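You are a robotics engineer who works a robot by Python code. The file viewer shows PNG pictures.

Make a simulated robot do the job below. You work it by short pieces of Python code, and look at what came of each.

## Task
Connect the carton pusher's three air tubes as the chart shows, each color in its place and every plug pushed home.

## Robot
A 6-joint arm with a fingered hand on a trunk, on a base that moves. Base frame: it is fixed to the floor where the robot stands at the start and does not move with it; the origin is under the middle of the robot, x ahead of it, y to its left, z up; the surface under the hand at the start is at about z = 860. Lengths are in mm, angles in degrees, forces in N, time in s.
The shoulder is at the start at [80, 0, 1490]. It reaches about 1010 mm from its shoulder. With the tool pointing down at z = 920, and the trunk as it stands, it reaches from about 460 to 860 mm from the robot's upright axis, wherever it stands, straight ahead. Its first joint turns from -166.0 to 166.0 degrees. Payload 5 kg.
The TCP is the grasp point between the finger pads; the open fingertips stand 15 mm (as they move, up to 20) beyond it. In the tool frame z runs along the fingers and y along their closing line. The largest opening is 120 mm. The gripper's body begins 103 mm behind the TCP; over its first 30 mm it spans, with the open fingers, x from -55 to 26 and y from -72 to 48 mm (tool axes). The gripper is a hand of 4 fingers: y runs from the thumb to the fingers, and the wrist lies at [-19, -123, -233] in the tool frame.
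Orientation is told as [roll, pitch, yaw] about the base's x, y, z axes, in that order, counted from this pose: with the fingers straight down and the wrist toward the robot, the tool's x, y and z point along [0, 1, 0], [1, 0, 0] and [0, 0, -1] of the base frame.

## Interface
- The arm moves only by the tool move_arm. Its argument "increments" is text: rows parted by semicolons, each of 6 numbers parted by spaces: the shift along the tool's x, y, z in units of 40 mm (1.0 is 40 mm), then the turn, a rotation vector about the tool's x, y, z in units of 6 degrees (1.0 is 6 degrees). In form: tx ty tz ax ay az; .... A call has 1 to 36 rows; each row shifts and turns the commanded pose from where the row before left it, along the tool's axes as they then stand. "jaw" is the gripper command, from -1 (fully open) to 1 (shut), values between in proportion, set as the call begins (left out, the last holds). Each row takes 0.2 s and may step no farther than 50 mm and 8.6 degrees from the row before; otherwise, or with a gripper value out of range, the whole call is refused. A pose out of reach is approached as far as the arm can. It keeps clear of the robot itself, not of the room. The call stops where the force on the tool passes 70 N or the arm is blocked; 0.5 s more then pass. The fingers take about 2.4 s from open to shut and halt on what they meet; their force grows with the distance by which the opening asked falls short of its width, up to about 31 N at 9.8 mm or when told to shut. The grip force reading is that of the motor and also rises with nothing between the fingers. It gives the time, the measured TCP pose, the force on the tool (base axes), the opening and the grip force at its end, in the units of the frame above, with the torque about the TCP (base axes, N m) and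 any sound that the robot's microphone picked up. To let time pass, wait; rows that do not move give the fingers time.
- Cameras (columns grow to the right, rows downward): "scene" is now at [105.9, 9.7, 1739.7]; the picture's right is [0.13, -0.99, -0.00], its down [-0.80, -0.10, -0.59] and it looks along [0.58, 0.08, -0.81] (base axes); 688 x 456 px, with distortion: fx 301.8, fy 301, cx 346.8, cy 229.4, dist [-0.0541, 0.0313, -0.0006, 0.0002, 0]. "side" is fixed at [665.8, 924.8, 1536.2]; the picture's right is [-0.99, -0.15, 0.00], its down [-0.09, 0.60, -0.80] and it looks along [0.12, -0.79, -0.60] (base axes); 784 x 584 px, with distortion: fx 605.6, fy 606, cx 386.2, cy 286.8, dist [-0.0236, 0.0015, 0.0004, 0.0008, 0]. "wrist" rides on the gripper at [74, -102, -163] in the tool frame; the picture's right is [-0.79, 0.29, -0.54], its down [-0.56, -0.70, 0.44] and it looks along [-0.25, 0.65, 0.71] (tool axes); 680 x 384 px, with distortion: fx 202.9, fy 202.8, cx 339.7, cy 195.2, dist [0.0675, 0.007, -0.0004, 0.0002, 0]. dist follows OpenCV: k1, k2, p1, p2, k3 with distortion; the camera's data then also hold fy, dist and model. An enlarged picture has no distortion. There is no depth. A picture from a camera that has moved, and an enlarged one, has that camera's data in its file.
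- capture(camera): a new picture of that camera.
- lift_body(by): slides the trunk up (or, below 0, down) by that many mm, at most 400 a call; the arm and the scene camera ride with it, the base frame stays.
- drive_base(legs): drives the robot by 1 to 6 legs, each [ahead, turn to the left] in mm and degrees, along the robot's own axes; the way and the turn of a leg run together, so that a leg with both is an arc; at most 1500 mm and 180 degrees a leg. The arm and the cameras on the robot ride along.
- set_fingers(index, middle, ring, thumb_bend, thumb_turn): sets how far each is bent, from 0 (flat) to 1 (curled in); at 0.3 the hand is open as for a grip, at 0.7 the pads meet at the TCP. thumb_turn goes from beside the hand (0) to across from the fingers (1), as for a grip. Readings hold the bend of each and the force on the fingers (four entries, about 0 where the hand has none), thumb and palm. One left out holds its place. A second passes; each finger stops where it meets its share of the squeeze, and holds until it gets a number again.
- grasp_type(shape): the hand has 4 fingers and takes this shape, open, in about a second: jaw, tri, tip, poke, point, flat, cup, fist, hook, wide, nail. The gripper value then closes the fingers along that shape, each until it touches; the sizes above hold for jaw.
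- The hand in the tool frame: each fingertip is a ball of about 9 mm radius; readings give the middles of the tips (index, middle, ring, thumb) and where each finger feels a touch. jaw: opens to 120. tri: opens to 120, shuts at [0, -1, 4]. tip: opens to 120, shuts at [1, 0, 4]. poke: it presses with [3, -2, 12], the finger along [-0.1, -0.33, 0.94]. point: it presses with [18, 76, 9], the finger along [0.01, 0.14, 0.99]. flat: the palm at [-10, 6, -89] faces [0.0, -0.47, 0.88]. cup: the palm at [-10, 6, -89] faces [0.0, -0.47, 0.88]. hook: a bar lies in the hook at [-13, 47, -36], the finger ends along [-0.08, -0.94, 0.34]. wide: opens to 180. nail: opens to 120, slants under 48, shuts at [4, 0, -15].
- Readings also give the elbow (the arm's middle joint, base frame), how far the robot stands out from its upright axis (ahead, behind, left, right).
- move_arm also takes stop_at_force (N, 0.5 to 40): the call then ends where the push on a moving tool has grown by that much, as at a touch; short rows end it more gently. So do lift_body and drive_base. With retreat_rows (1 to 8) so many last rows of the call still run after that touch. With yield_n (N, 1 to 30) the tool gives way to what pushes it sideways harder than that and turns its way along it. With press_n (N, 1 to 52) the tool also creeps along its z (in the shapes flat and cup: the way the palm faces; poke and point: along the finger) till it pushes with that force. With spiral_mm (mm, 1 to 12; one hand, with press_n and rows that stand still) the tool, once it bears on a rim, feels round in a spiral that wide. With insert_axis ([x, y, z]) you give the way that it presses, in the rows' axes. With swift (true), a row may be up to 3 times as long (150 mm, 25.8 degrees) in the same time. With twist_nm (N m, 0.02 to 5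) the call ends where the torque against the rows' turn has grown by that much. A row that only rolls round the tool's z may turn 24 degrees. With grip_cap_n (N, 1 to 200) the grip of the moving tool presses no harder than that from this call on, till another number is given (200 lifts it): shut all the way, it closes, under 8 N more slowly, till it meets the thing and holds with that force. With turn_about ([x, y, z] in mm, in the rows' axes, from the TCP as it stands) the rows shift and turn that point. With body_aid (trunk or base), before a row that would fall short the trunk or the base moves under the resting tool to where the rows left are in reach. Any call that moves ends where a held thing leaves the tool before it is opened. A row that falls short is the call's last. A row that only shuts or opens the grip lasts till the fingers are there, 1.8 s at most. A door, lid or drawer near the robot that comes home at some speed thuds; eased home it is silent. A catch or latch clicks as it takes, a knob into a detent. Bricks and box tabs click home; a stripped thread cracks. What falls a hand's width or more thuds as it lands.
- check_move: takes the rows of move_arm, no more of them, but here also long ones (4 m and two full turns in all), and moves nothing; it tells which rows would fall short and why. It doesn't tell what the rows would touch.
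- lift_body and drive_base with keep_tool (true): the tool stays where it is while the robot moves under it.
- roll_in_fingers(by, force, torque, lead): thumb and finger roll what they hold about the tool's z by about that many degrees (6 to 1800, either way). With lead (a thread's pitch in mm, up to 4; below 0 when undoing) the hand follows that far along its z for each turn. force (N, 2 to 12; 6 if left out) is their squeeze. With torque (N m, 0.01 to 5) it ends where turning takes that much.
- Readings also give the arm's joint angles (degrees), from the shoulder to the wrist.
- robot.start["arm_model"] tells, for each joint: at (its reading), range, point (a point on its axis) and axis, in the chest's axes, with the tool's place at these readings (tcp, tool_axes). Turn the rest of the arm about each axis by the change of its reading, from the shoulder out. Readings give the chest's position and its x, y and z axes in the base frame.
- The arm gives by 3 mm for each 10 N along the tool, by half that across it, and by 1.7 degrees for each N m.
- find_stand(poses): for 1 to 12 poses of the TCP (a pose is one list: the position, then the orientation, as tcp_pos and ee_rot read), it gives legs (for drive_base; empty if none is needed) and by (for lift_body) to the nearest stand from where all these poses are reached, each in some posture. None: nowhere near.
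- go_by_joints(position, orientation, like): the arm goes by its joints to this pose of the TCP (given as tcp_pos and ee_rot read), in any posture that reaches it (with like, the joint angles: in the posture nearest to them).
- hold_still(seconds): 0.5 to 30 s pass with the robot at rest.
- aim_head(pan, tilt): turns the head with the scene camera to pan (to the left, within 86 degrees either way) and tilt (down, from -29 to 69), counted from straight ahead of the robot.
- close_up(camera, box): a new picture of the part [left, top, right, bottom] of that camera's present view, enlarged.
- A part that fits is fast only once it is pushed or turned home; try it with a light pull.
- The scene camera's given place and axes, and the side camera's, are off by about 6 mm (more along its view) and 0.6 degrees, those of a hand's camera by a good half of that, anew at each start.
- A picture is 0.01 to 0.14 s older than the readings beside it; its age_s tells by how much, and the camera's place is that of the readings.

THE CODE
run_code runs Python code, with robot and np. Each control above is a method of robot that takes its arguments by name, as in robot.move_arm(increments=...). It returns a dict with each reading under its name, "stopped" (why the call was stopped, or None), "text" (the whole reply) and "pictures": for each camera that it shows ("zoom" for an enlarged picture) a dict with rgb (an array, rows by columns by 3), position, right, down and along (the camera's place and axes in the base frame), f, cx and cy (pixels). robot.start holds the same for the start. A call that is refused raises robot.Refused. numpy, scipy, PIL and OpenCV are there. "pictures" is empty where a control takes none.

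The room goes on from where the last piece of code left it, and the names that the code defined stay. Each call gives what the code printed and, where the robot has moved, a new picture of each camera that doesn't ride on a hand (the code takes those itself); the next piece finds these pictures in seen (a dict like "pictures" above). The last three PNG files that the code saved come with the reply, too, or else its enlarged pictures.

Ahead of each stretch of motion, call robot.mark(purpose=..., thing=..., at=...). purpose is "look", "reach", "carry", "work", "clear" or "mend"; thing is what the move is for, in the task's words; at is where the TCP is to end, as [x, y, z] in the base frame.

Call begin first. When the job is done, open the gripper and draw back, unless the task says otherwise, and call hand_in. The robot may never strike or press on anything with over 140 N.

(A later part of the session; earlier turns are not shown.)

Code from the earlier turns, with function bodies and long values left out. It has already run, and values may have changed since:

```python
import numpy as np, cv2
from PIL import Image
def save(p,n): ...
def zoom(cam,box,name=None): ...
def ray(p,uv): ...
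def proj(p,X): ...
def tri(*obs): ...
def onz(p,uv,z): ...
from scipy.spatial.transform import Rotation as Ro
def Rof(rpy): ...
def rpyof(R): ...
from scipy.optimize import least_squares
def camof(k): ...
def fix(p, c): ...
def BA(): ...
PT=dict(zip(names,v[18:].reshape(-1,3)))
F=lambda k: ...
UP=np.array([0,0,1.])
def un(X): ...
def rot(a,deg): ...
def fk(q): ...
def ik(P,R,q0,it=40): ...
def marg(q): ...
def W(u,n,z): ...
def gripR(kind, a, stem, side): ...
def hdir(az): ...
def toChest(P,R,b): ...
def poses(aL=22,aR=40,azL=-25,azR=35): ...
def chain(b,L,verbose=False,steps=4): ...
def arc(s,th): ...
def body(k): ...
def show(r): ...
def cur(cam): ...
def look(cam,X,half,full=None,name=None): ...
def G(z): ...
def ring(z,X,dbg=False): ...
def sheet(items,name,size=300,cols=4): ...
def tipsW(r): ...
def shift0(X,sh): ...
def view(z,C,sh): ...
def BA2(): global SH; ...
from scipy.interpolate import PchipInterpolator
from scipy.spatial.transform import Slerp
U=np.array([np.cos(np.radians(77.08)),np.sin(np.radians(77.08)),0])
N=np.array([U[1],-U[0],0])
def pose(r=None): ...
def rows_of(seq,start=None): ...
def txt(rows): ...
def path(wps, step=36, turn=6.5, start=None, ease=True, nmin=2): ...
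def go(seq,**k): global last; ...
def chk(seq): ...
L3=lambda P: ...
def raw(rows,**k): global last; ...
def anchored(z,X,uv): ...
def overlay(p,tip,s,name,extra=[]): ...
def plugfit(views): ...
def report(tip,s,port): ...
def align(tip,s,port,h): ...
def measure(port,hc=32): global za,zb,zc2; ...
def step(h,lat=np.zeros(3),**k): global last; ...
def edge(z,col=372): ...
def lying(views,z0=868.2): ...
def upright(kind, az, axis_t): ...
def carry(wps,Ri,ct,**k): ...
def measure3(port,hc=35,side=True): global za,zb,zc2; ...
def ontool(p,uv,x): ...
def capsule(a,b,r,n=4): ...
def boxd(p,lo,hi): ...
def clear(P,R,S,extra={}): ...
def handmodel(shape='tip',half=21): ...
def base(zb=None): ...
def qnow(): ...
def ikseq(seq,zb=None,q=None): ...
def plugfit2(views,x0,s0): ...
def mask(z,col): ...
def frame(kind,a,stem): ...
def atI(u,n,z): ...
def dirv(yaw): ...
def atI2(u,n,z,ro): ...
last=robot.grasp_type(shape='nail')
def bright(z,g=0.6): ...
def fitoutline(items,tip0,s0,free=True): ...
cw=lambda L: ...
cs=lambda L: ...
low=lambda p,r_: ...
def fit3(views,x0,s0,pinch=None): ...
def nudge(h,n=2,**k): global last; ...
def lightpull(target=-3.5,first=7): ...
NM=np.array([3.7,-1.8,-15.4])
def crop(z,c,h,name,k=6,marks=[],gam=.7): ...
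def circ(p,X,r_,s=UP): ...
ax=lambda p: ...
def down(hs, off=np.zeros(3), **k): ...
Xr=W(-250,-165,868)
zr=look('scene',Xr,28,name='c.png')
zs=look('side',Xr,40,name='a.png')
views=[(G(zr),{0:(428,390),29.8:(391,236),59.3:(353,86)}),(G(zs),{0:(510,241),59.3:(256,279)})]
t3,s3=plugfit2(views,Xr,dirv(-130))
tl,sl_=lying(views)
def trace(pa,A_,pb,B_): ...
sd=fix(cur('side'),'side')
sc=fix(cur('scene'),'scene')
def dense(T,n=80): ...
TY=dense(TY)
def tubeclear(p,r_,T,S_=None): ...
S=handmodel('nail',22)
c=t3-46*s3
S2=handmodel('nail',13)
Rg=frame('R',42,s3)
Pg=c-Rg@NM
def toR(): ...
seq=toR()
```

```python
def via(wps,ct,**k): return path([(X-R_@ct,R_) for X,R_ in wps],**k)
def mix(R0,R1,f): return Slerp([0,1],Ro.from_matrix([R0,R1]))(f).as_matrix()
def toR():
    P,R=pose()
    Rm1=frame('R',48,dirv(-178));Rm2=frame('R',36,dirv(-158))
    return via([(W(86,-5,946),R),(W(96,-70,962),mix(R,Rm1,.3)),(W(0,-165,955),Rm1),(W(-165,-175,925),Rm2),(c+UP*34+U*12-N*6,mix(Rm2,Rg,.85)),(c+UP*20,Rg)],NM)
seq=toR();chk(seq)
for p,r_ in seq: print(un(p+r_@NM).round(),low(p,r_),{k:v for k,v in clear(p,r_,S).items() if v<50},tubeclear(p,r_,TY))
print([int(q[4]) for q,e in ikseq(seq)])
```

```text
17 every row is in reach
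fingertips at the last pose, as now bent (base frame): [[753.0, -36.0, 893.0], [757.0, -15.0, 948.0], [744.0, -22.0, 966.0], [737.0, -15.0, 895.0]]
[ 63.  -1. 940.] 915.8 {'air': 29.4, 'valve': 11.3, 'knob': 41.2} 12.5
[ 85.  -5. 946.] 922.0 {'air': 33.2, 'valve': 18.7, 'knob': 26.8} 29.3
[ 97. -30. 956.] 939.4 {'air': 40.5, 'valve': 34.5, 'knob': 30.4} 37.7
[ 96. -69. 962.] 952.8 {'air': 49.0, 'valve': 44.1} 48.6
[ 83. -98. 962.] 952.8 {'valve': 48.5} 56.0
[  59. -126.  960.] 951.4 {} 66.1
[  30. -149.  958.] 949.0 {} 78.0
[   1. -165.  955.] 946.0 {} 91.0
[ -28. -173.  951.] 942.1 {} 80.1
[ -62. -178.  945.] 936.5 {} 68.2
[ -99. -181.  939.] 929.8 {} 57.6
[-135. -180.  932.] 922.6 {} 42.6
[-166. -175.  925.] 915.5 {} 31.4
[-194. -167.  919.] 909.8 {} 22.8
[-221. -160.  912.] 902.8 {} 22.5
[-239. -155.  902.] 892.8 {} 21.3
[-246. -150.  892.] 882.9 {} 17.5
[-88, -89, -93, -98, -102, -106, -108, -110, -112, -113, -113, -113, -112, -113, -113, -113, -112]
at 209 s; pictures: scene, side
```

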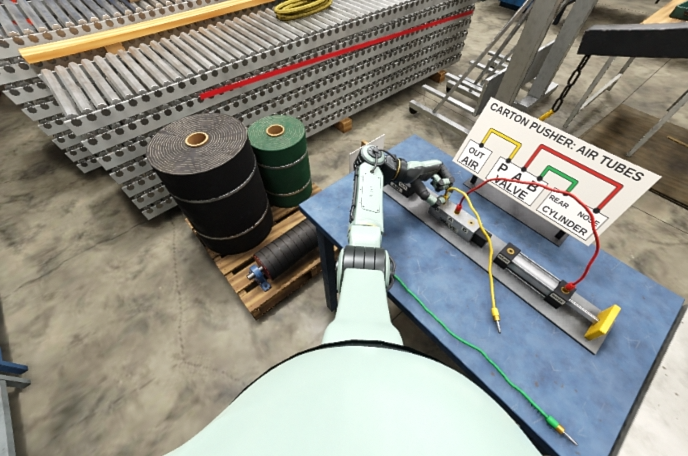

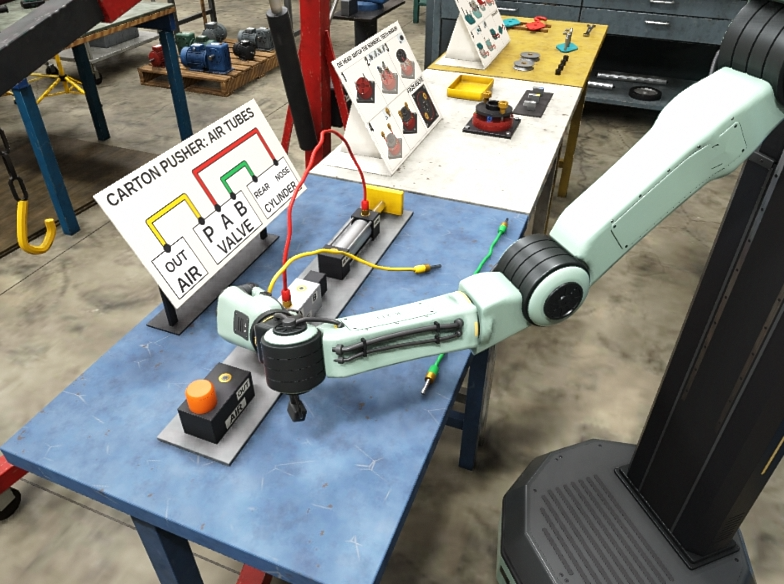

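```python
robot.mark(purpose='clear',thing='yellow plug in valve port P',at=L3(pose()[0]+U*36+UP*8))
P,R=pose()
raw(rows_of([(P-UP*1.2,R),(P-UP*2.2,R)]),jaw=0.58)
raw([np.zeros(6)],jaw=0.58)
robot.mark(purpose='reach',thing='yellow tube, free plug',at=L3(Pg))
seq=toR();go(seq)
cm=t3-30*s3
zb=look('wrist',cm,70,name='b.png');za=look('side',cm,45,name='a.png');zc2=look('scene',cm,32,name='c.png')
for z in(za,zb,zc2): print(z['cam'],[proj(G(z),t3-k*s3).round() for k in(0,29.8,59.3)])
```

```text
stopped None | time 210.4 | tcp_pos [957.9, 211.6, 936.7] | ee_rot [-66.2, -0.3, -5.2] | contact_force [0.4, 0.1, -0.4] | wrist_torque [-0.02, 0.01, -0.01] | finger_gap 23.9 | grip_force 0.0 | bend [0.72, 1.0, 1.0, 0.48, 1.0] | finger forces [0.0, 0.0, 0.1, 0.0, 0.1, 0.1] | fingertips [[4.6, 18.7, -14.7], [-10.7, -3.2, -67.6], [-32.8, -6.7, -75.8], [4.0, -21.4, -17.5]] | joint angles [-2.8, 43.8, 0.0, 49.6, -71.2, -87.7, 10.8] | 
["joints allow a turn about the tool's z of: [20.0, -70.0]"]
stopped None | time 211.1 | tcp_pos [958.4, 211.0, 934.8] | ee_rot [-66.1, -0.2, -5.1] | contact_force [-0.3, -0.1, 0.2] | wrist_torque [-0.03, 0.0, 0.05] | finger_gap 26.1 | grip_force 0.1 | bend [0.72, 0.93, 0.95, 0.48, 1.0] | finger forces [0.0, 0.0, 0.0, 0.0, 0.0, 0.0] | fingertips [[4.2, 22.3, -14.6], [-11.1, -4.0, -56.3], [-32.5, -9.1, -65.2], [2.5, -23.0, -16.1]] | joint angles [-2.8, 43.8, 0.0, 49.6, -71.1, -87.7, 10.8] | 
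['mean force: [0.17, -0.01, 0.03]', "joints allow a turn about the tool's z of: [20.0, -70.0]"]
err [-1.95  1.41 -0.78] [ 0.05 -0.23  0.13]
stopped None | time 215.0 | tcp_pos [734.1, -34.1, 880.4] | ee_rot [-32.6, -0.1, -53.1] | contact_force [0.4, 0.2, 0.8] | wrist_torque [0.0, -0.03, -0.04] | finger_gap 26.2 | grip_force 0.1 | bend [0.72, 0.93, 0.95, 0.48, 1.0] | finger forces [0.0, 0.0, 0.0, 0.0, 0.0, 0.0] | fingertips [[4.2, 22.3, -14.6], [-11.1, -4.0, -56.3], [-32.5, -9.1, -65.2], [2.5, -23.0, -16.1]] | joint angles [23.5, 15.0, 0.0, 105.4, -52.9, -112.1, 21.7] | 
["joints allow a turn about the tool's z of: [10.0, -50.0]"]
side [array([503., 276.]), array([392., 293.]), array([280., 311.])]
wrist [array([373., 267.]), array([339., 195.]), array([299., 108.])]
scene [array([372., 361.]), array([340., 226.]), array([308.,  98.])]
at 215 s; pictures: scene, side, b.png, a.png, c.png
```

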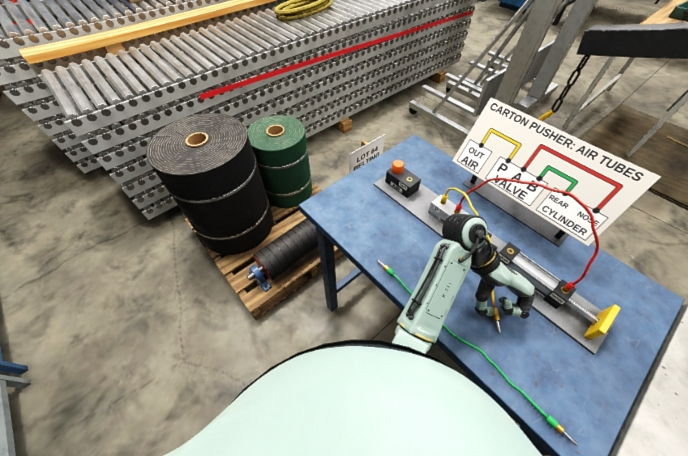

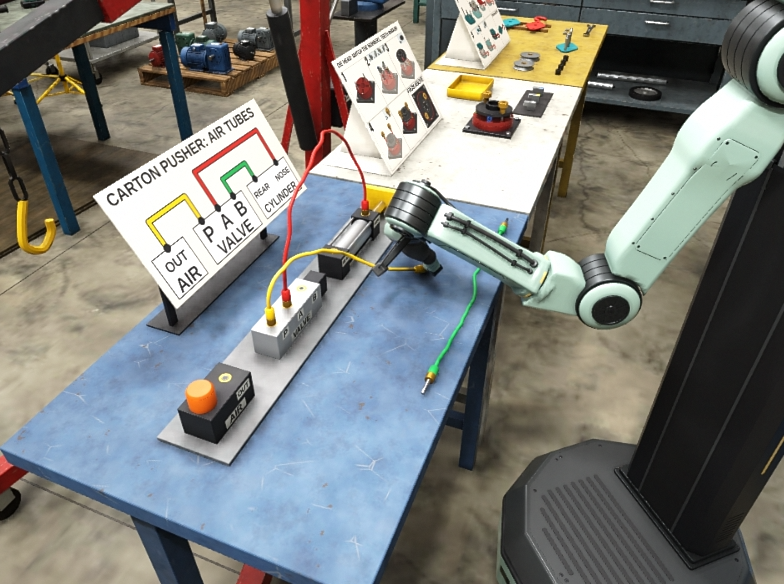

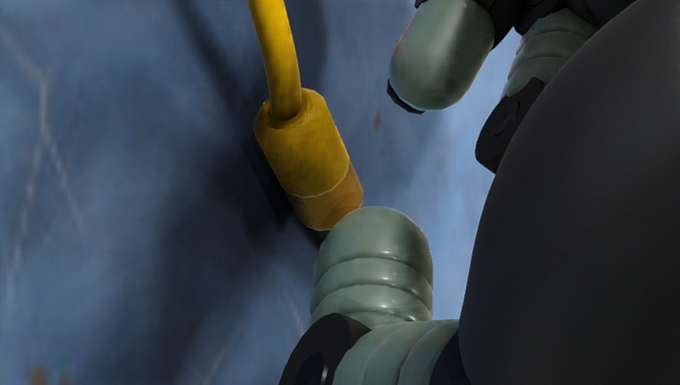

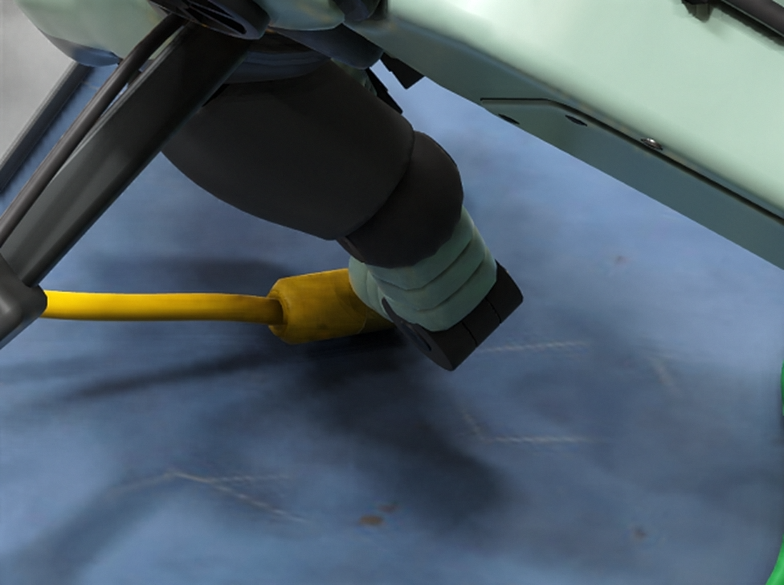

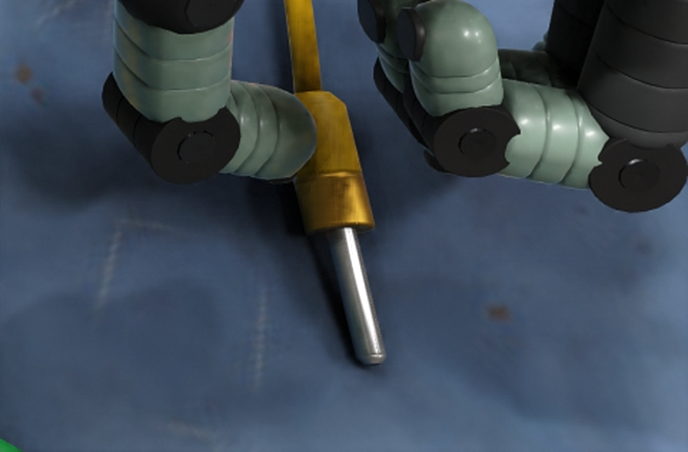

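```python
Pm,Rm=pose();Pt,Rt=seq[-1];st0=((Pm+Pt)/2,Rt)
seq=[(Pg+UP*h,Rg) for h in(13,8,4.5,2.5,1.2,0,-.8,-1.6,-2.4,-3.2,-4,-4.8)]
raw(rows_of(seq,st0),stop_at_force=2.5)
P,R=pose();print('pinch',un(P+R@NM),un(c),last.get('touch'))
dn=R.T@-UP
raw([np.zeros(6)]*5,jaw=1,grip_cap_n=8,press_n=3,insert_axis=[float(x) for x in dn])
zb=look('wrist',cm,70,name='b.png');zc2=look('scene',cm,32,name='c.png')
```

```text
stopped stopped in row 10: the force on the tool changed by as much as was asked; the commanded pose now lies on the row's line, as far along as the tool got | time 217.6 | tcp_pos [735.9, -35.6, 860.0] | ee_rot [-32.7, -0.2, -53.0] | contact_force [-0.5, 0.1, 0.6] | wrist_torque [-0.01, -0.03, -0.02] | finger_gap 24.9 | grip_force 0.1 | bend [0.72, 0.93, 0.95, 0.48, 1.0] | finger forces [1.3, 0.0, 0.0, 0.0, 0.0, 0.0] | fingertips [[4.2, 22.3, -14.6], [-11.1, -4.0, -56.3], [-32.5, -9.1, -65.2], [2.5, -23.0, -16.1]] | joint angles [23.6, 13.9, 0.0, 103.1, -51.9, -109.8, 24.4] | 
['touch: [[8.0, 16.4, -5.3], -, -, -]', "joints allow a turn about the tool's z of: [20.0, -70.0]", "stopped in row 10: the force on the tool changed by as much as was asked; the commanded pose now lies on the row's line, as far along as the tool got"]
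pinch [-245.99 -150.65  870.95] [-245.9  -150.44  872.12] [[8.0, 16.4, -5.3], None, None, None]
stopped None | time 220.2 | tcp_pos [735.8, -35.7, 859.7] | ee_rot [-32.5, -0.2, -53.0] | contact_force [-0.2, -0.4, 3.9] | wrist_torque [-0.02, -0.06, -0.01] | finger_gap 10.6 | grip_force 8.2 | bend [0.74, 1.0, 1.0, 0.48, 1.0] | finger forces [9.9, 0.0, 0.0, 0.0, 6.9, 0.1] | fingertips [[5.0, 11.9, -15.0], [-11.5, -2.0, -68.9], [-32.9, -3.9, -77.6], [3.1, -16.7, -17.6]] | joint angles [23.6, 13.9, 0.0, 103.0, -51.9, -109.7, 24.5] | 
['mean force: [-0.2, -0.28, 3.48]', 'touch: [[5.5, 5.5, -11.1], -, -, [4.0, -8.9, -15.3]]', "joints allow a turn about the tool's z of: [20.0, -70.0]"]
at 220 s; pictures: scene, side, b.png, c.png
```

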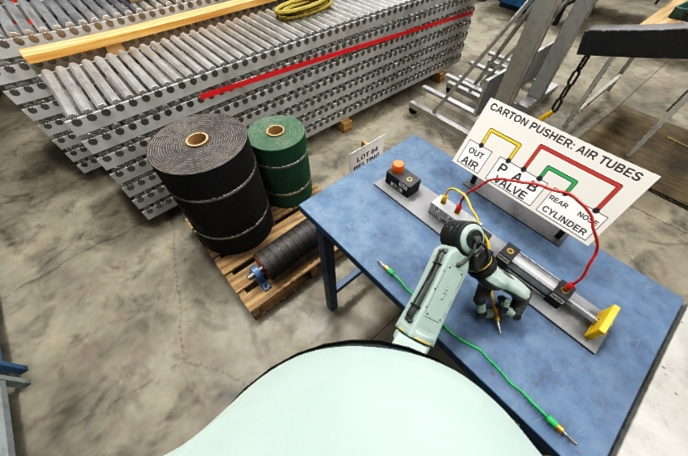

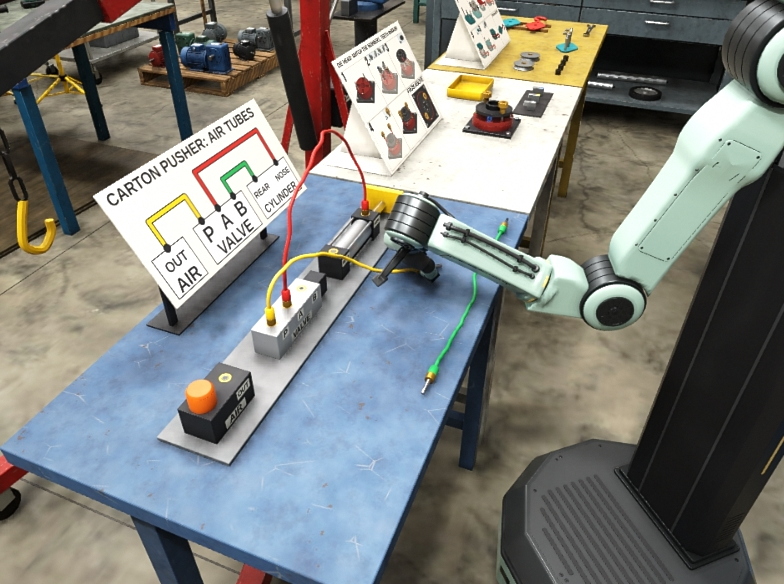

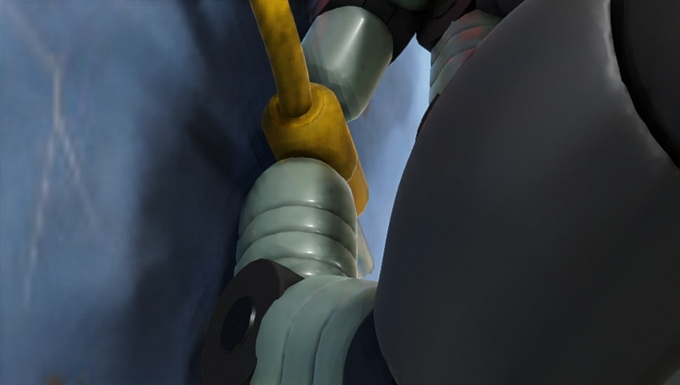

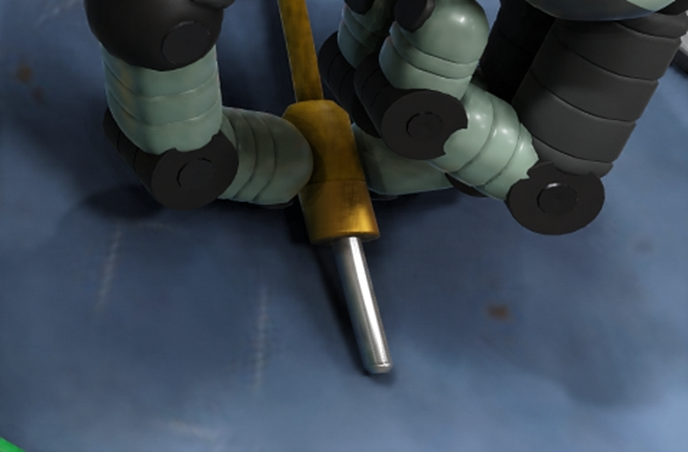

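```python
robot.mark(purpose='carry',thing='yellow tube, free plug, to AIR OUT',at=L3(PT['OUT']+UP*55))
P,R=pose();R=Rg
go([(P+UP*h,R) for h in(4,10,18)])
Rl=rot(R[:,1],0)@R
Ri0=gripR('R',42,-UP,hdir(58));c1=P+R@NM
seq=via([(c1+UP*42+U*14-N*4,mix(R,Ri0,.07))],NM,step=12);chk(seq)
go(seq,jaw=1,grip_cap_n=24)
P,R=pose();cc=P+R@NM+s3*14
zb=look('wrist',cc,62,name='b.png');za=look('side',cc,45,name='a.png');zc2=look('scene',cc,30,name='c.png')
```

```text
err [-1.2 -0.1  0.1] [ 0.05  0.27 -0.17]
stopped None | time 221.1 | tcp_pos [734.6, -35.8, 877.8] | ee_rot [-33.0, 0.2, -53.4] | contact_force [0.7, 1.0, 0.1] | wrist_torque [0.01, 0.04, 0.02] | finger_gap 10.1 | grip_force 3.8 | bend [0.74, 0.99, 1.0, 0.48, 1.0] | finger forces [3.6, 0.0, 0.0, 0.0, 3.7, 0.0] | fingertips [[5.0, 11.9, -15.0], [-11.5, -3.8, -65.4], [-33.2, -6.5, -74.0], [3.0, -18.4, -17.1]] | joint angles [23.7, 15.2, 0.0, 104.5, -52.8, -112.2, 22.0] | 
['touch: [[4.8, 4.8, -14.9], -, -, [4.3, -10.2, -16.1]]', "joints allow a turn about the tool's z of: [10.0, -60.0]"]
5 every row is in reach
fingertips at the last pose, as now bent (base frame): [[753.0, -23.0, 911.0], [751.0, -5.0, 963.0], [737.0, -13.0, 981.0], [734.0, 1.0, 914.0]]
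err [ 1.54 -0.62 -1.01] [-0.01  0.04 -0.17]
stopped None | time 222.5 | tcp_pos [737.5, -21.1, 899.6] | ee_rot [-27.2, 0.4, -52.9] | contact_force [0.7, -0.5, -1.4] | wrist_torque [0.01, 0.02, 0.0] | finger_gap 7.7 | grip_force 11.0 | bend [0.74, 1.0, 1.0, 0.48, 1.0] | finger forces [9.3, 0.0, 0.0, 0.0, 9.1, 0.0] | fingertips [[5.3, 11.7, -14.1], [-11.1, -1.4, -68.9], [-32.2, -4.6, -78.1], [3.2, -16.6, -16.2]] | joint angles [23.2, 15.2, 0.0, 110.5, -50.2, -114.1, 21.9] | 
['touch: [[3.7, 4.7, -13.1], -, -, [2.9, -10.3, -14.3]]', "joints allow a turn about the tool's z of: [0.0, -50.0]"]
at 223 s; pictures: scene, side, b.png, a.png, c.png
```

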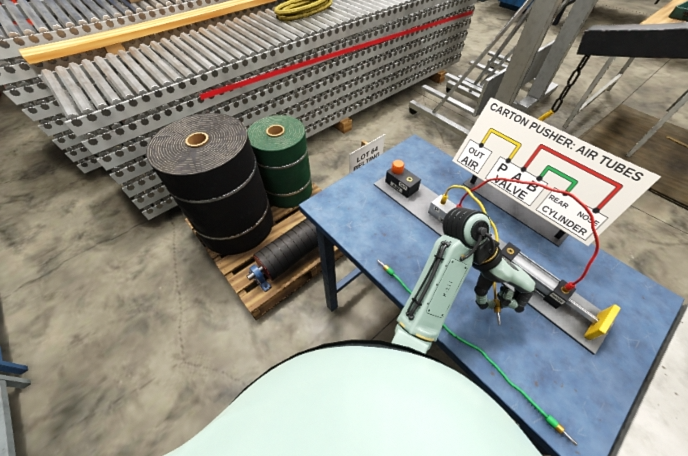

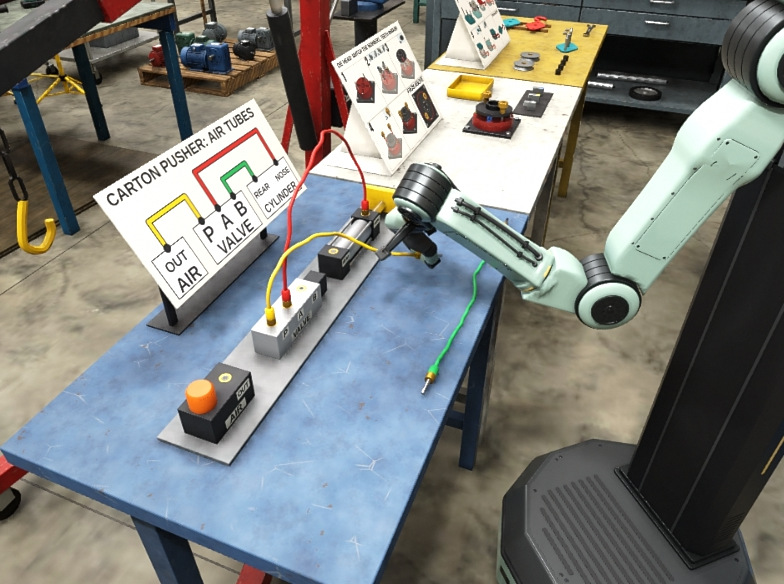

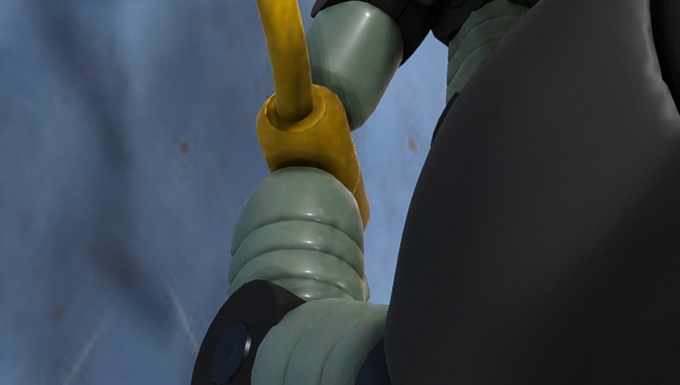

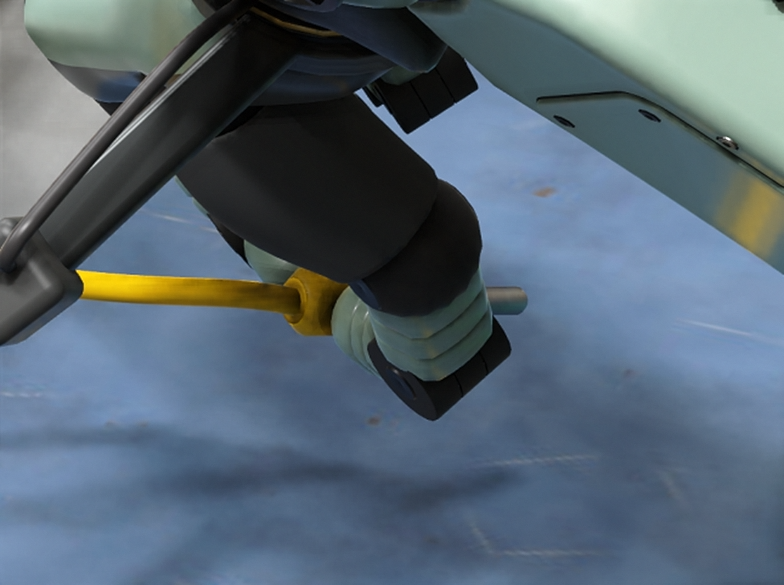

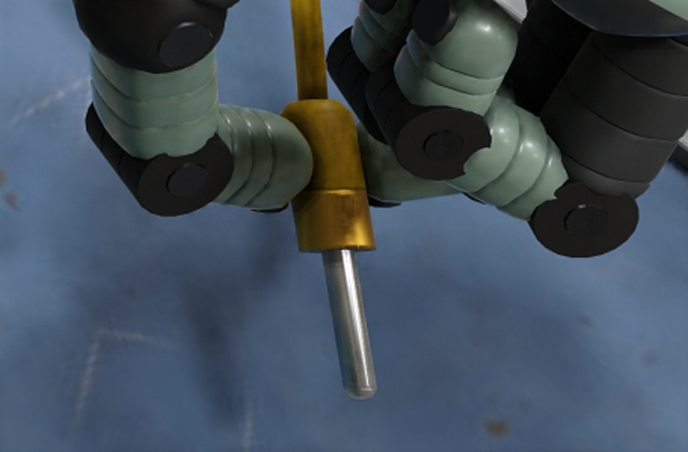

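```python
P,R=pose()
tip,s=plugfit2([(G(zc2),{0:(362,396),29.8:(337,249),59.3:(314,102)}),(G(za),{0:(524,300),59.3:(293,301)})],P+R@NM+s3*46,s3)
tt=R.T@(tip-P);axt=R.T@s;print(tt,axt,np.degrees(np.arctan2(axt[2],-axt[0])),'pinch dist',(tt-NM)@axt,'off',np.cross(tt-NM,axt))
Ri=upright('R',58,axt);S=handmodel('nail',13)
def toOUT():
    P,R=pose();ce=PT['OUT']+UP*20-Ri@(tt-NM)
    return via([(W(-150,-150,935),mix(R,Ri,.14)),(W(-40,-170,965),mix(R,Ri,.45)),(W(80,-165,985),mix(R,Ri,.75)),(W(170,-95,997),mix(R,Ri,.95)),(ce+UP*12-N*12,Ri),(ce,Ri)],NM,step=28,turn=5.5)
seq=toOUT();chk(seq)
for p,r_ in seq[::2]+[seq[-1]]: print(un(p+r_@tt).round(),un(p+r_@NM).round(),un(p+r_@[74,-102,-163]).round(),low(p,r_),{k:v for k,v in clear(p,r_,S,{'Pplug':((42,-8,918),(58,8,1050)),'A':((-8,-8,918),(8,8,1100))}).items() if v<60})
print([int(q[4]) for q,e in ikseq(seq)],[int(q[2]) for q,e in ikseq(seq)])
```

```text
res [-0.3 -0.3  0.  -0.4  0.1  0.8 -0.4 -0.3  0.3  0.1]
[-31.93  -3.62  17.46] [-0.73 -0.04  0.68] 42.718038713444386 pinch dist 48.50332237845032 off [0.04 0.03 0.05]
22 would fall short: row 3, 4 (row 3: joint 5 at its end (1 is at the shoulder); short by 29.0 mm and 3.0 degrees; another posture of the arm reaches the last pose; with body_aid the robot looks for a place from which the rows are in reach)
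fingertips at the last pose, as now bent (base frame): [[996.0, 348.0, 987.0], [950.0, 322.0, 1012.0], [933.0, 308.0, 1002.0], [973.0, 365.0, 987.0]]
[-258. -183.  900.] [-223. -152.  914.] [ -61. -146. 1017.] 904.9 {}
[-211. -179.  909.] [-178. -149.  927.] [ -24. -151. 1042.] 917.8 {}
[-158. -181.  917.] [-127. -154.  942.] [  12. -170. 1073.] 932.3 {}
[-104. -187.  924.] [ -76. -164.  956.] [  42. -198. 1104.] 946.7 {}
[ -48. -191.  930.] [ -25. -172.  968.] [  70. -225. 1126.] 958.5 {}
[  11. -187.  935.] [  29. -172.  977.] [ 101. -244. 1140.] 967.8 {}
[  66. -175.  939.] [  79. -165.  985.] [ 128. -255. 1147.] 975.5 {}
[ 121. -149.  944.] [ 129. -143.  992.] [ 161. -245. 1151.] 980.3 {}
[ 164. -107.  948.] [ 167. -104.  997.] [ 183. -218. 1150.] 979.4 {}
[176. -52. 950.] [177. -51. 999.] [ 186. -170. 1149.] 978.8 {'Pplug': 47.0}
[180.  -6. 947.] [180.  -6. 996.] [ 185. -128. 1144.] 974.6 {'knob': 44.9, 'Pplug': 18.9}
[180.   0. 939.] [180.   0. 987.] [ 185. -122. 1135.] 965.9 {'air': 53.8, 'knob': 35.4, 'Pplug': 16.1}
[-114, -115, -117, -118, -118, -118, -117, -116, -113, -111, -108, -104, -99, -95, -91, -86, -81, -76, -73, -69, -67, -65] [110, 111, 112, 113, 116, 119, 121, 124, 125, 125, 125, 124, 123, 121, 117, 113, 109, 106, 102, 97, 94, 92]
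at 223 s; pictures: scene, side
```

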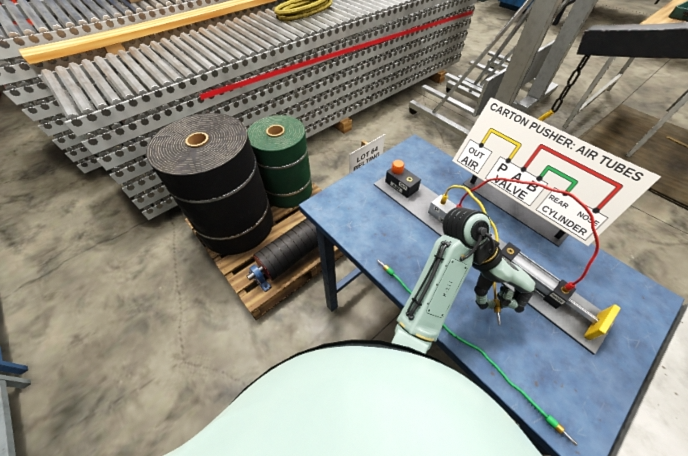

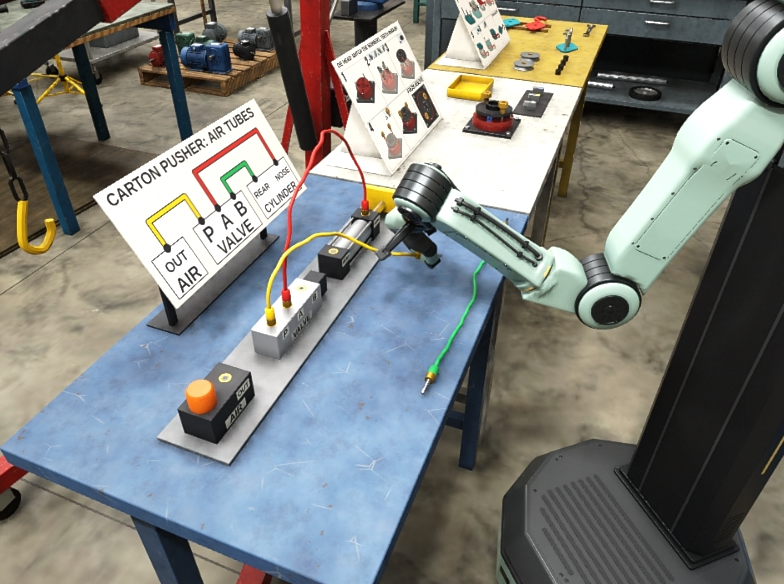

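```python
def toOUT():
    P,R=pose();ce=PT['OUT']+UP*20-Ri@(tt-NM)
    return via([(W(-165,-146,928),rot(UP,12)@mix(R,Ri,.12)),(W(-40,-165,962),rot(UP,10)@mix(R,Ri,.45)),(W(80,-165,985),rot(UP,3)@mix(R,Ri,.75)),(W(170,-95,997),mix(R,Ri,.95)),(ce+UP*12-N*12,Ri),(ce,Ri)],NM,step=28,turn=5.5)
seq=toOUT();chk(seq)
print([int(q[4]) for q,e in ikseq(seq)])
```

```text
23 every row is in reach
fingertips at the last pose, as now bent (base frame): [[996.0, 348.0, 987.0], [949.0, 322.0, 1012.0], [932.0, 309.0, 1002.0], [973.0, 366.0, 986.0]]
[-114, -113, -112, -111, -112, -112, -112, -112, -110, -109, -106, -104, -101, -97, -93, -89, -85, -80, -76, -73, -69, -67, -65]
at 223 s; pictures: scene, side
```

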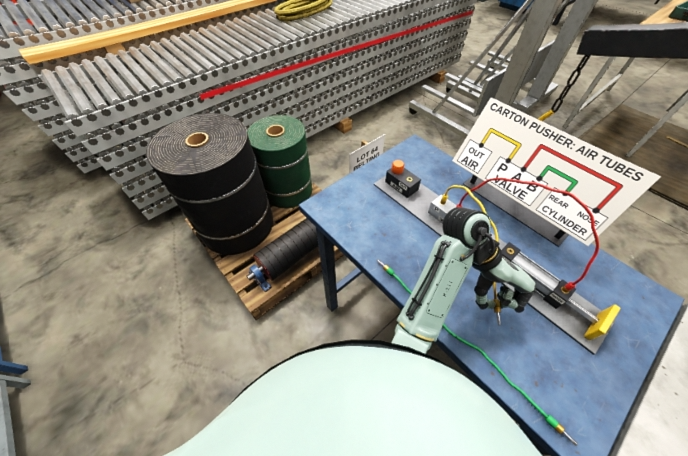

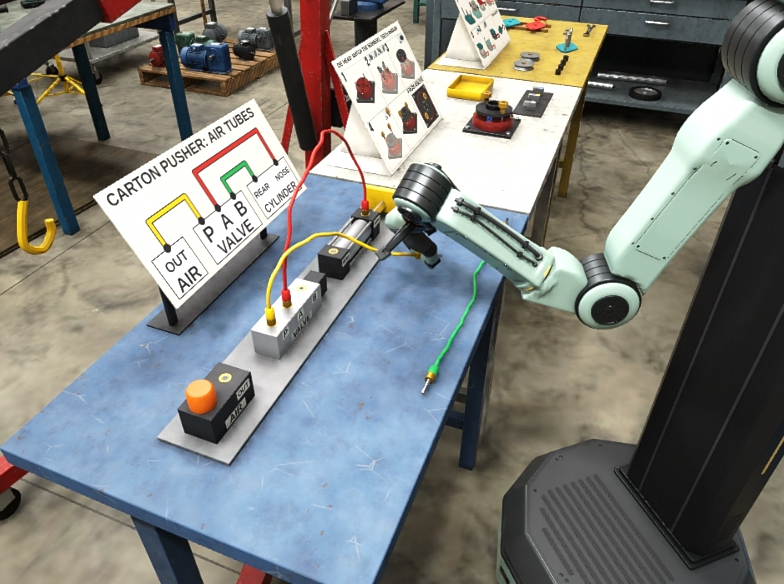

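```python
go(seq)
tgt=seq[-1]
measure3('OUT',42)
```

```text
err [-0.99  3.14 -1.04] [-0.33  0.21  0.3 ]
stopped None | time 227.6 | tcp_pos [993.1, 362.1, 973.1] | ee_rot [46.9, -2.3, -44.6] | contact_force [-0.8, -0.8, -0.4] | wrist_torque [-0.01, 0.0, 0.0] | finger_gap 6.3 | grip_force 10.4 | bend [0.74, 1.0, 1.0, 0.48, 1.0] | finger forces [15.2, 0.1, 0.0, 0.1, 14.7, 0.0] | fingertips [[5.3, 11.7, -14.1], [-10.7, -2.0, -70.0], [-32.5, -4.1, -77.8], [2.0, -15.9, -17.0]] | joint angles [2.6, 26.0, 0.0, 92.9, -25.2, -65.5, 84.9] | 
['touch: [[2.8, 6.0, -11.3], -, -, [0.9, -8.5, -12.1]]', "joints allow a turn about the tool's z of: [110.0, -220.0]"]
port px side [441.37 503.45] scene [303.87 378.72] wrist [380.64 318.23]
at 228 s; pictures: scene, side, c.png, b.png, a.png
```

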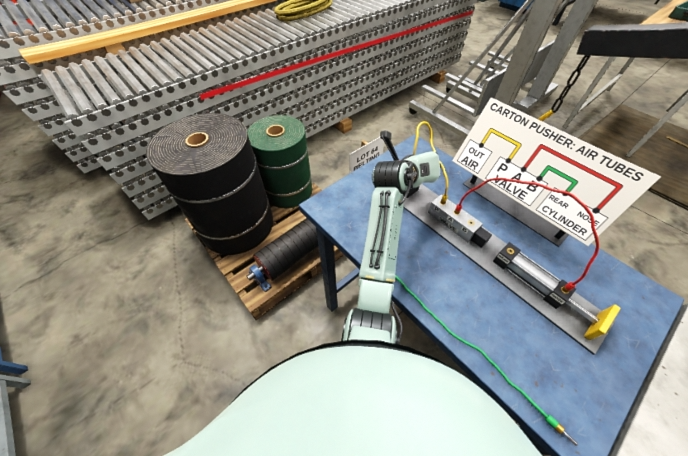

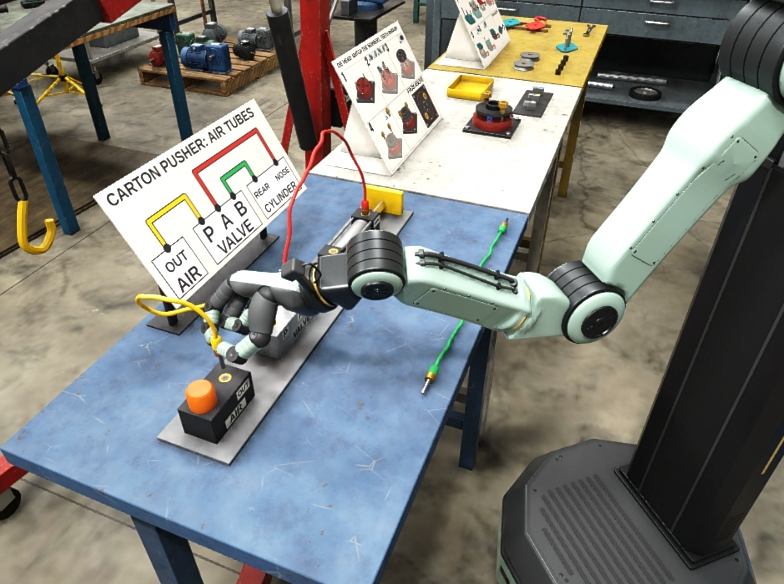

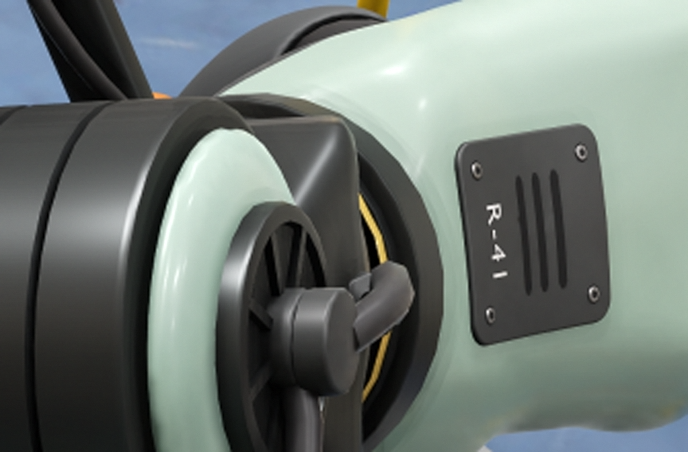

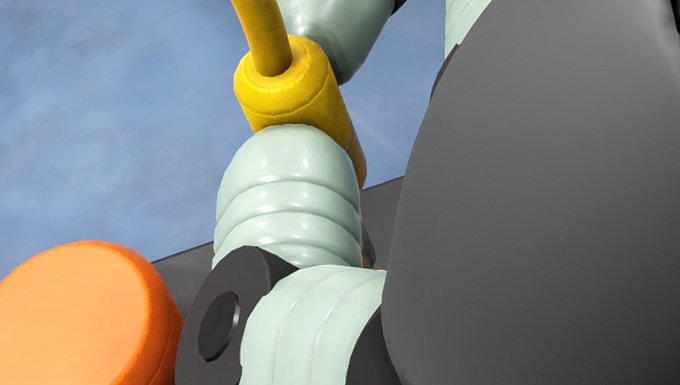

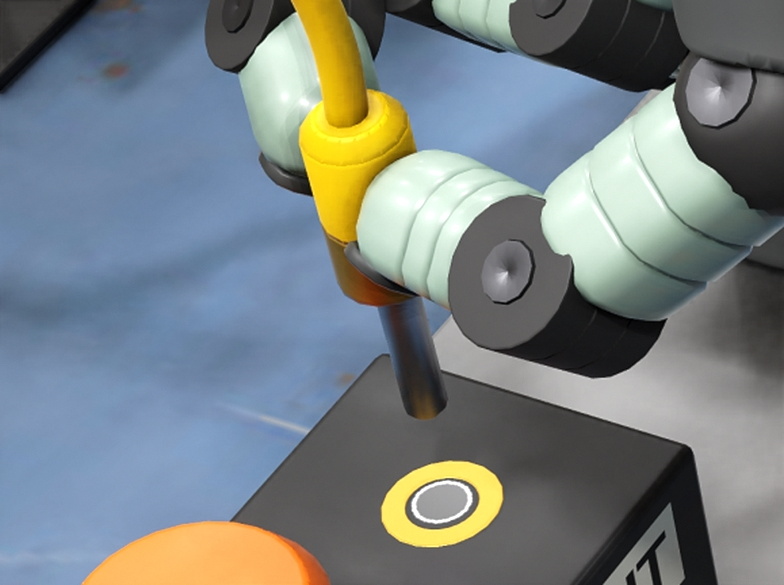

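```python
print(ring(za,PT['OUT']))
pa=anchored(za,PT['OUT'],(442,503.5));pb=G(zb)
P,R=pose()
def fitR(views,x0,s0,wt=0.5):
    P,R=pose();tc=last['touch'];m=P+R@((np.array(tc[0])+np.array(tc[3]))/2)
    def res(v):
        s=v[3:]/np.linalg.norm(v[3:]);r=[np.linalg.norm(v[3:])-1]
        for p,d in views:
            for k,uv in d.items(): r+=list((proj(p,v[:3]-k*s)-uv)*((v[:3]-p['position'])@p['along'])/p['f'])
        r+=list(np.cross(m-v[:3],s)*wt)
        return r
    s=least_squares(res,np.r_[x0,s0]);v=s.x;print('res',s.fun[1:].round(1));return v[:3],v[3:]/np.linalg.norm(v[3:])
tip,s=fitR([(pa,{0:(427,409),59.3:(346,113)}),(pb,{59.3:(272,62)})],PT['OUT']+UP*20,-UP)
report(tip,s,'OUT')
def outline(p,tip,s):
    M=[circ(p,tip-d*s,r_,s) for d,r_ in[(0,2),(1.2,3),(30,7.5),(41.5,7.5),(56,7.5),(59.3,5)]]
    for d0,d1,r_ in[(1.2,30,3),(30,56,7.5)]:
        e=np.cross(s,tip-p['position']);e/=np.linalg.norm(e)
        for sg in(1,-1): M.append(np.array([proj(p,tip-d*s+sg*r_*e) for d in(d0,d1)]))
    return M
KN=W(231,0,948)
crop(za,(390,290),240,'a.png',k=2,marks=outline(pa,tip,s)+[circ(pa,PT['OUT'],9),circ(pa,KN,21),np.array([proj(pa,PT['OUT']+UP*h) for h in(0,90)])],gam=.8)
zw=look('wrist',PT['OUT']+UP*30+U*20,80);pw=G(zw)
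edge=np.array([proj(pw,W(u_,n_,918.7)) for u_,n_ in[(157,-25),(157,25),(256,25),(256,-25)]])
crop(zw,(340,192),260,'b.png',k=2,marks=outline(pw,tip,s)+[circ(pw,PT['OUT'],9),circ(pw,KN,21),edge],gam=.8)
```

```text
(array([441.66, 503.58]), array([12.05, 18.25]))
res [-0.1 -0.  -0.6 -0.2  0.3  0.3 -0.   0.7 -0. ]
tip-port u,n,z [ 1.46 -2.27 21.51] lean u,n deg [-2.74 -0.79] tool tip [-30.97  -3.4   14.85] tool axis [-0.76 -0.03  0.65]
at 228 s; pictures: a.png, b.png
```

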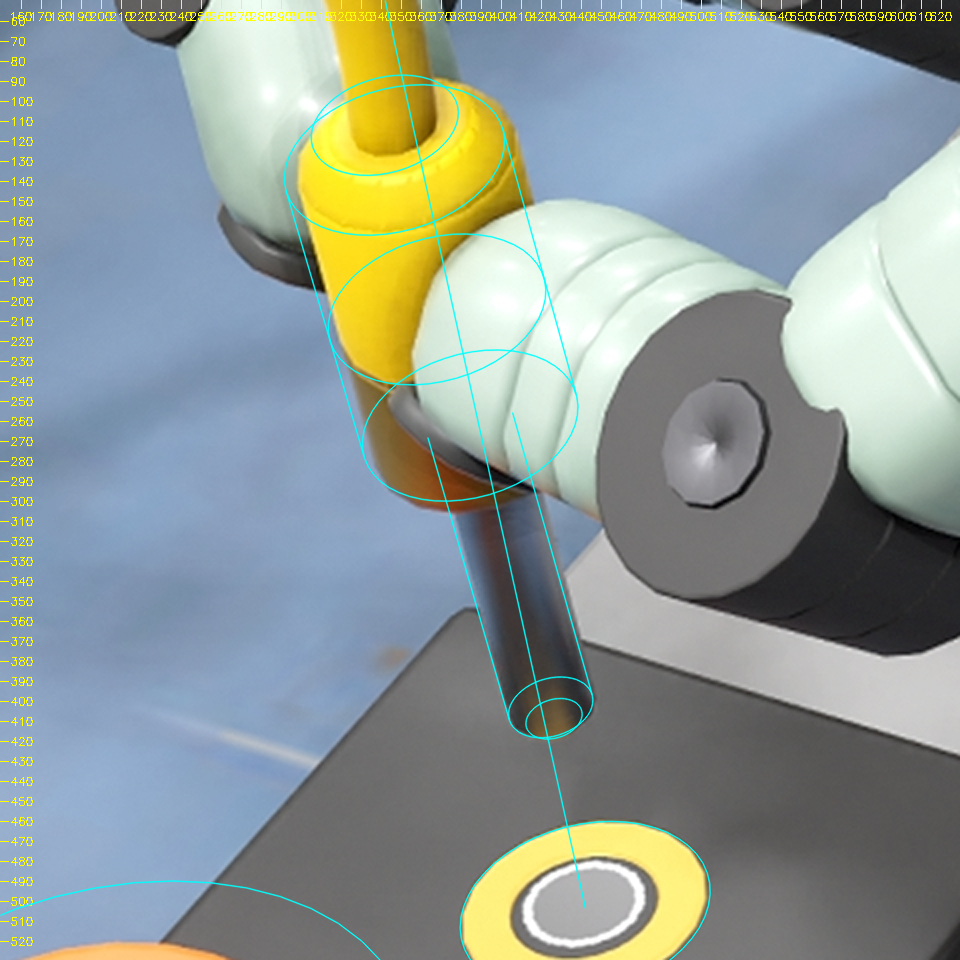

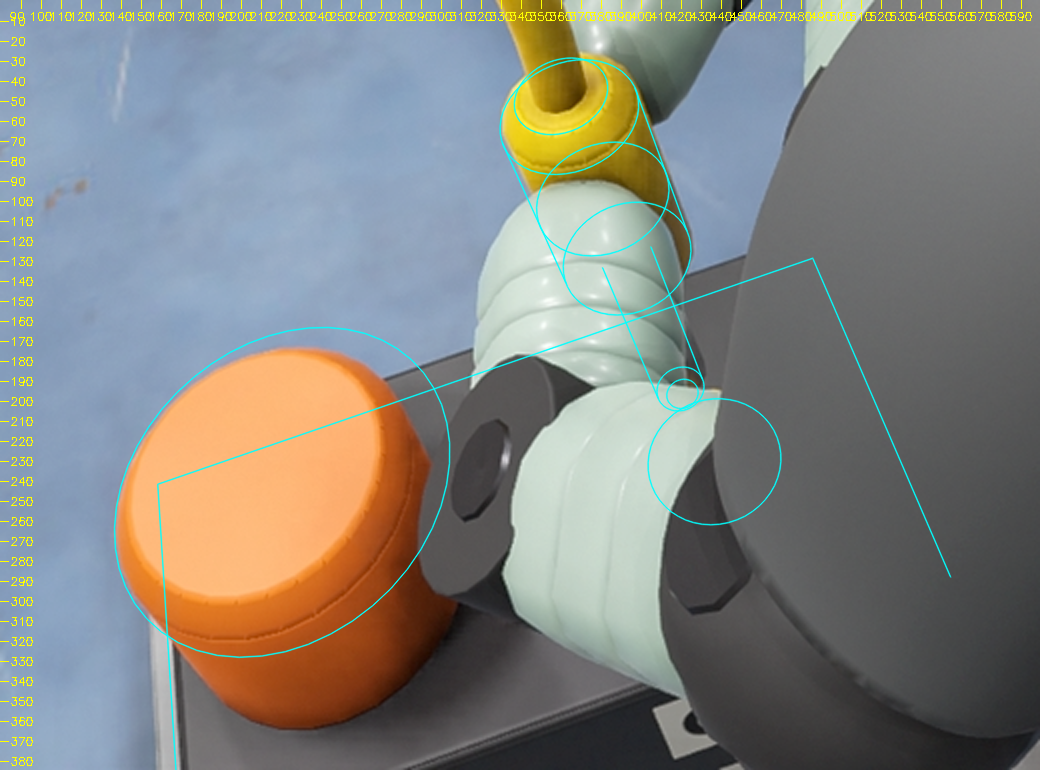

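```python
zk=look('side',W(205,0,935),48)
Image.fromarray(zk['rgb']).save('a.png')
zkw=look('wrist',W(225,0,935),57);Image.fromarray(zkw['rgb']).save('b.png')
```

```text
at 228 s; pictures: a.png, b.png
```

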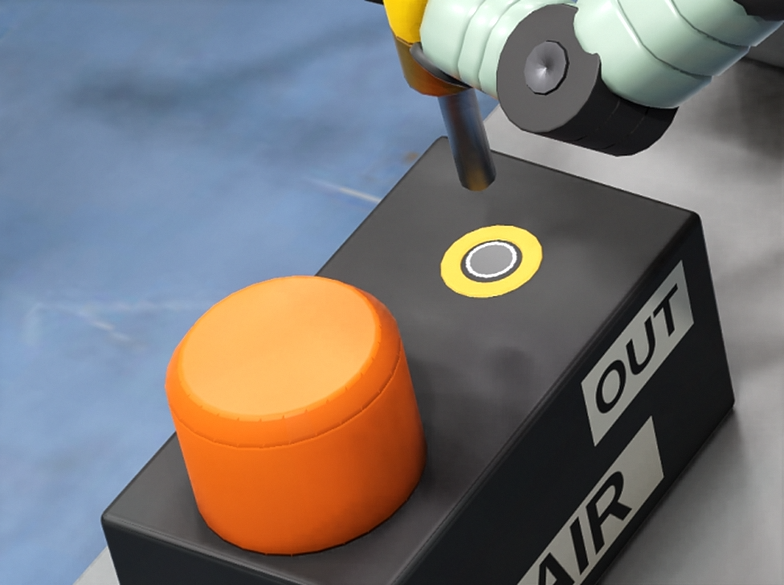

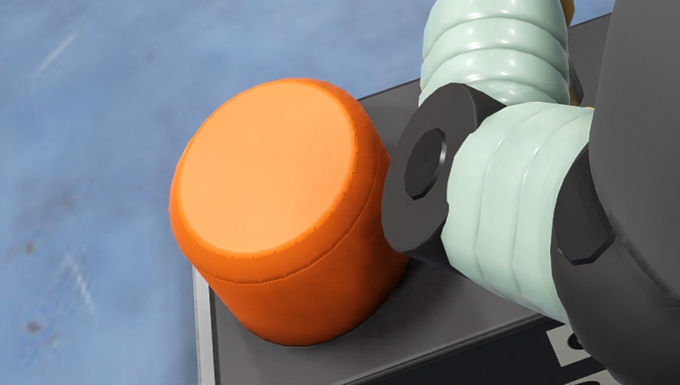

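```python
def knobpts(z):
    im=z['rgb'].astype(float);om=((im[...,0]>1.25*im[...,1])&(im[...,0]-im[...,2]>45)&(im[...,0]>60)).astype(np.uint8)
    n,l,stt,_=cv2.connectedComponentsWithStats(om);om=(l==1+np.argmax(stt[1:,4])).astype(np.uint8)
    b=cv2.GaussianBlur(im[...,2],(0,0),1);hi=np.percentile(b[om>0],85)
    tm=((b>hi*.8)&(cv2.erode(om,np.ones((3,3)))>0)).astype(np.uint8)
    k=max(cv2.findContours(tm,cv2.RETR_EXTERNAL,cv2.CHAIN_APPROX_NONE)[0],key=cv2.contourArea)[:,0].astype(float)
    o=max(cv2.findContours(om,cv2.RETR_EXTERNAL,cv2.CHAIN_APPROX_NONE)[0],key=cv2.contourArea)[:,0].astype(float)
    return k[::4],o
rk=ring(zk,PT['OUT']);pk=anchored(zk,PT['OUT'],rk[0])
k1,o1=knobpts(zk);k2,o2=knobpts(zkw)
b1=o1[(o1[:,1]>505)&(o1[:,0]>205)&(o1[:,0]<400)][::3];b2=o2[(o2[:,1]>300)&(o2[:,0]>245)&(o2[:,0]<378)][::3]
ZB=PT['OUT'][2]-.4
def cres(p,pts,C,r_): return np.array([np.linalg.norm((onz(p,q,C[2])-C)[:2])-r_ for q in pts])
def res(v):
    C=W(v[0],v[1],v[2]);B=C.copy();B[2]=ZB
    return np.r_[cres(pk,k1,C,v[3]),cres(pk,b1,B,v[4])]
r=least_squares(res,[231,0,946,16,20],loss='soft_l1',f_scale=.3);kv=r.x;print(kv,np.std(r.fun))
pw0=G(zkw)
def shifted(p,d): q=dict(p);q['position']=p['position']+d;return q
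def res2(d):
    p=shifted(pw0,d);C=W(*kv[:3]);B=C.copy();B[2]=ZB
    return np.r_[cres(p,k2,C,kv[3]),cres(p,b2,B,kv[4]),d*.5]
r=least_squares(res2,[0,0,0.],loss='soft_l1',f_scale=.3);dW=r.x;print('wrist shift u,n,z',dW@U,dW@N,dW[2],np.std(r.fun))
pb=shifted(G(zb),dW)
tip,s=fitR([(pa,{0:(427,409.5),59.3:(353,113)}),(pb,{59.3:(272,62)})],PT['OUT']+UP*20,-UP,wt=.15)
report(tip,s,'OUT')
pw=shifted(G(zw),dW)
crop(za,(390,290),240,'a.png',k=2,marks=outline(pa,tip,s)+[circ(pa,PT['OUT'],9),np.array([proj(pa,PT['OUT']+UP*h) for h in(0,90)])],gam=.8)
crop(zw,(340,192),260,'b.png',k=2,marks=outline(pw,tip,s)+[circ(pw,PT['OUT'],9),circ(pw,W(*kv[:3]),kv[3]),circ(pw,W(kv[0],kv[1],ZB),kv[4])],gam=.8)
```

```text
[232.38   1.2  947.78  15.4   18.98] 0.14836178437633452
wrist shift u,n,z -2.1690703036620143 -2.0052006913633726 0.4138703555980794 0.28772328963928473
res [-0.   0.  -0.2 -0.2  0.   0.2 -0.3  0.2 -0. ]
tip-port u,n,z [ 0.21 -1.23 19.81] lean u,n deg [-2.02  0.18] tool tip [-32.6   -1.93  15.68] tool axis [-0.75 -0.02  0.66]
at 228 s; pictures: a.png, b.png
```

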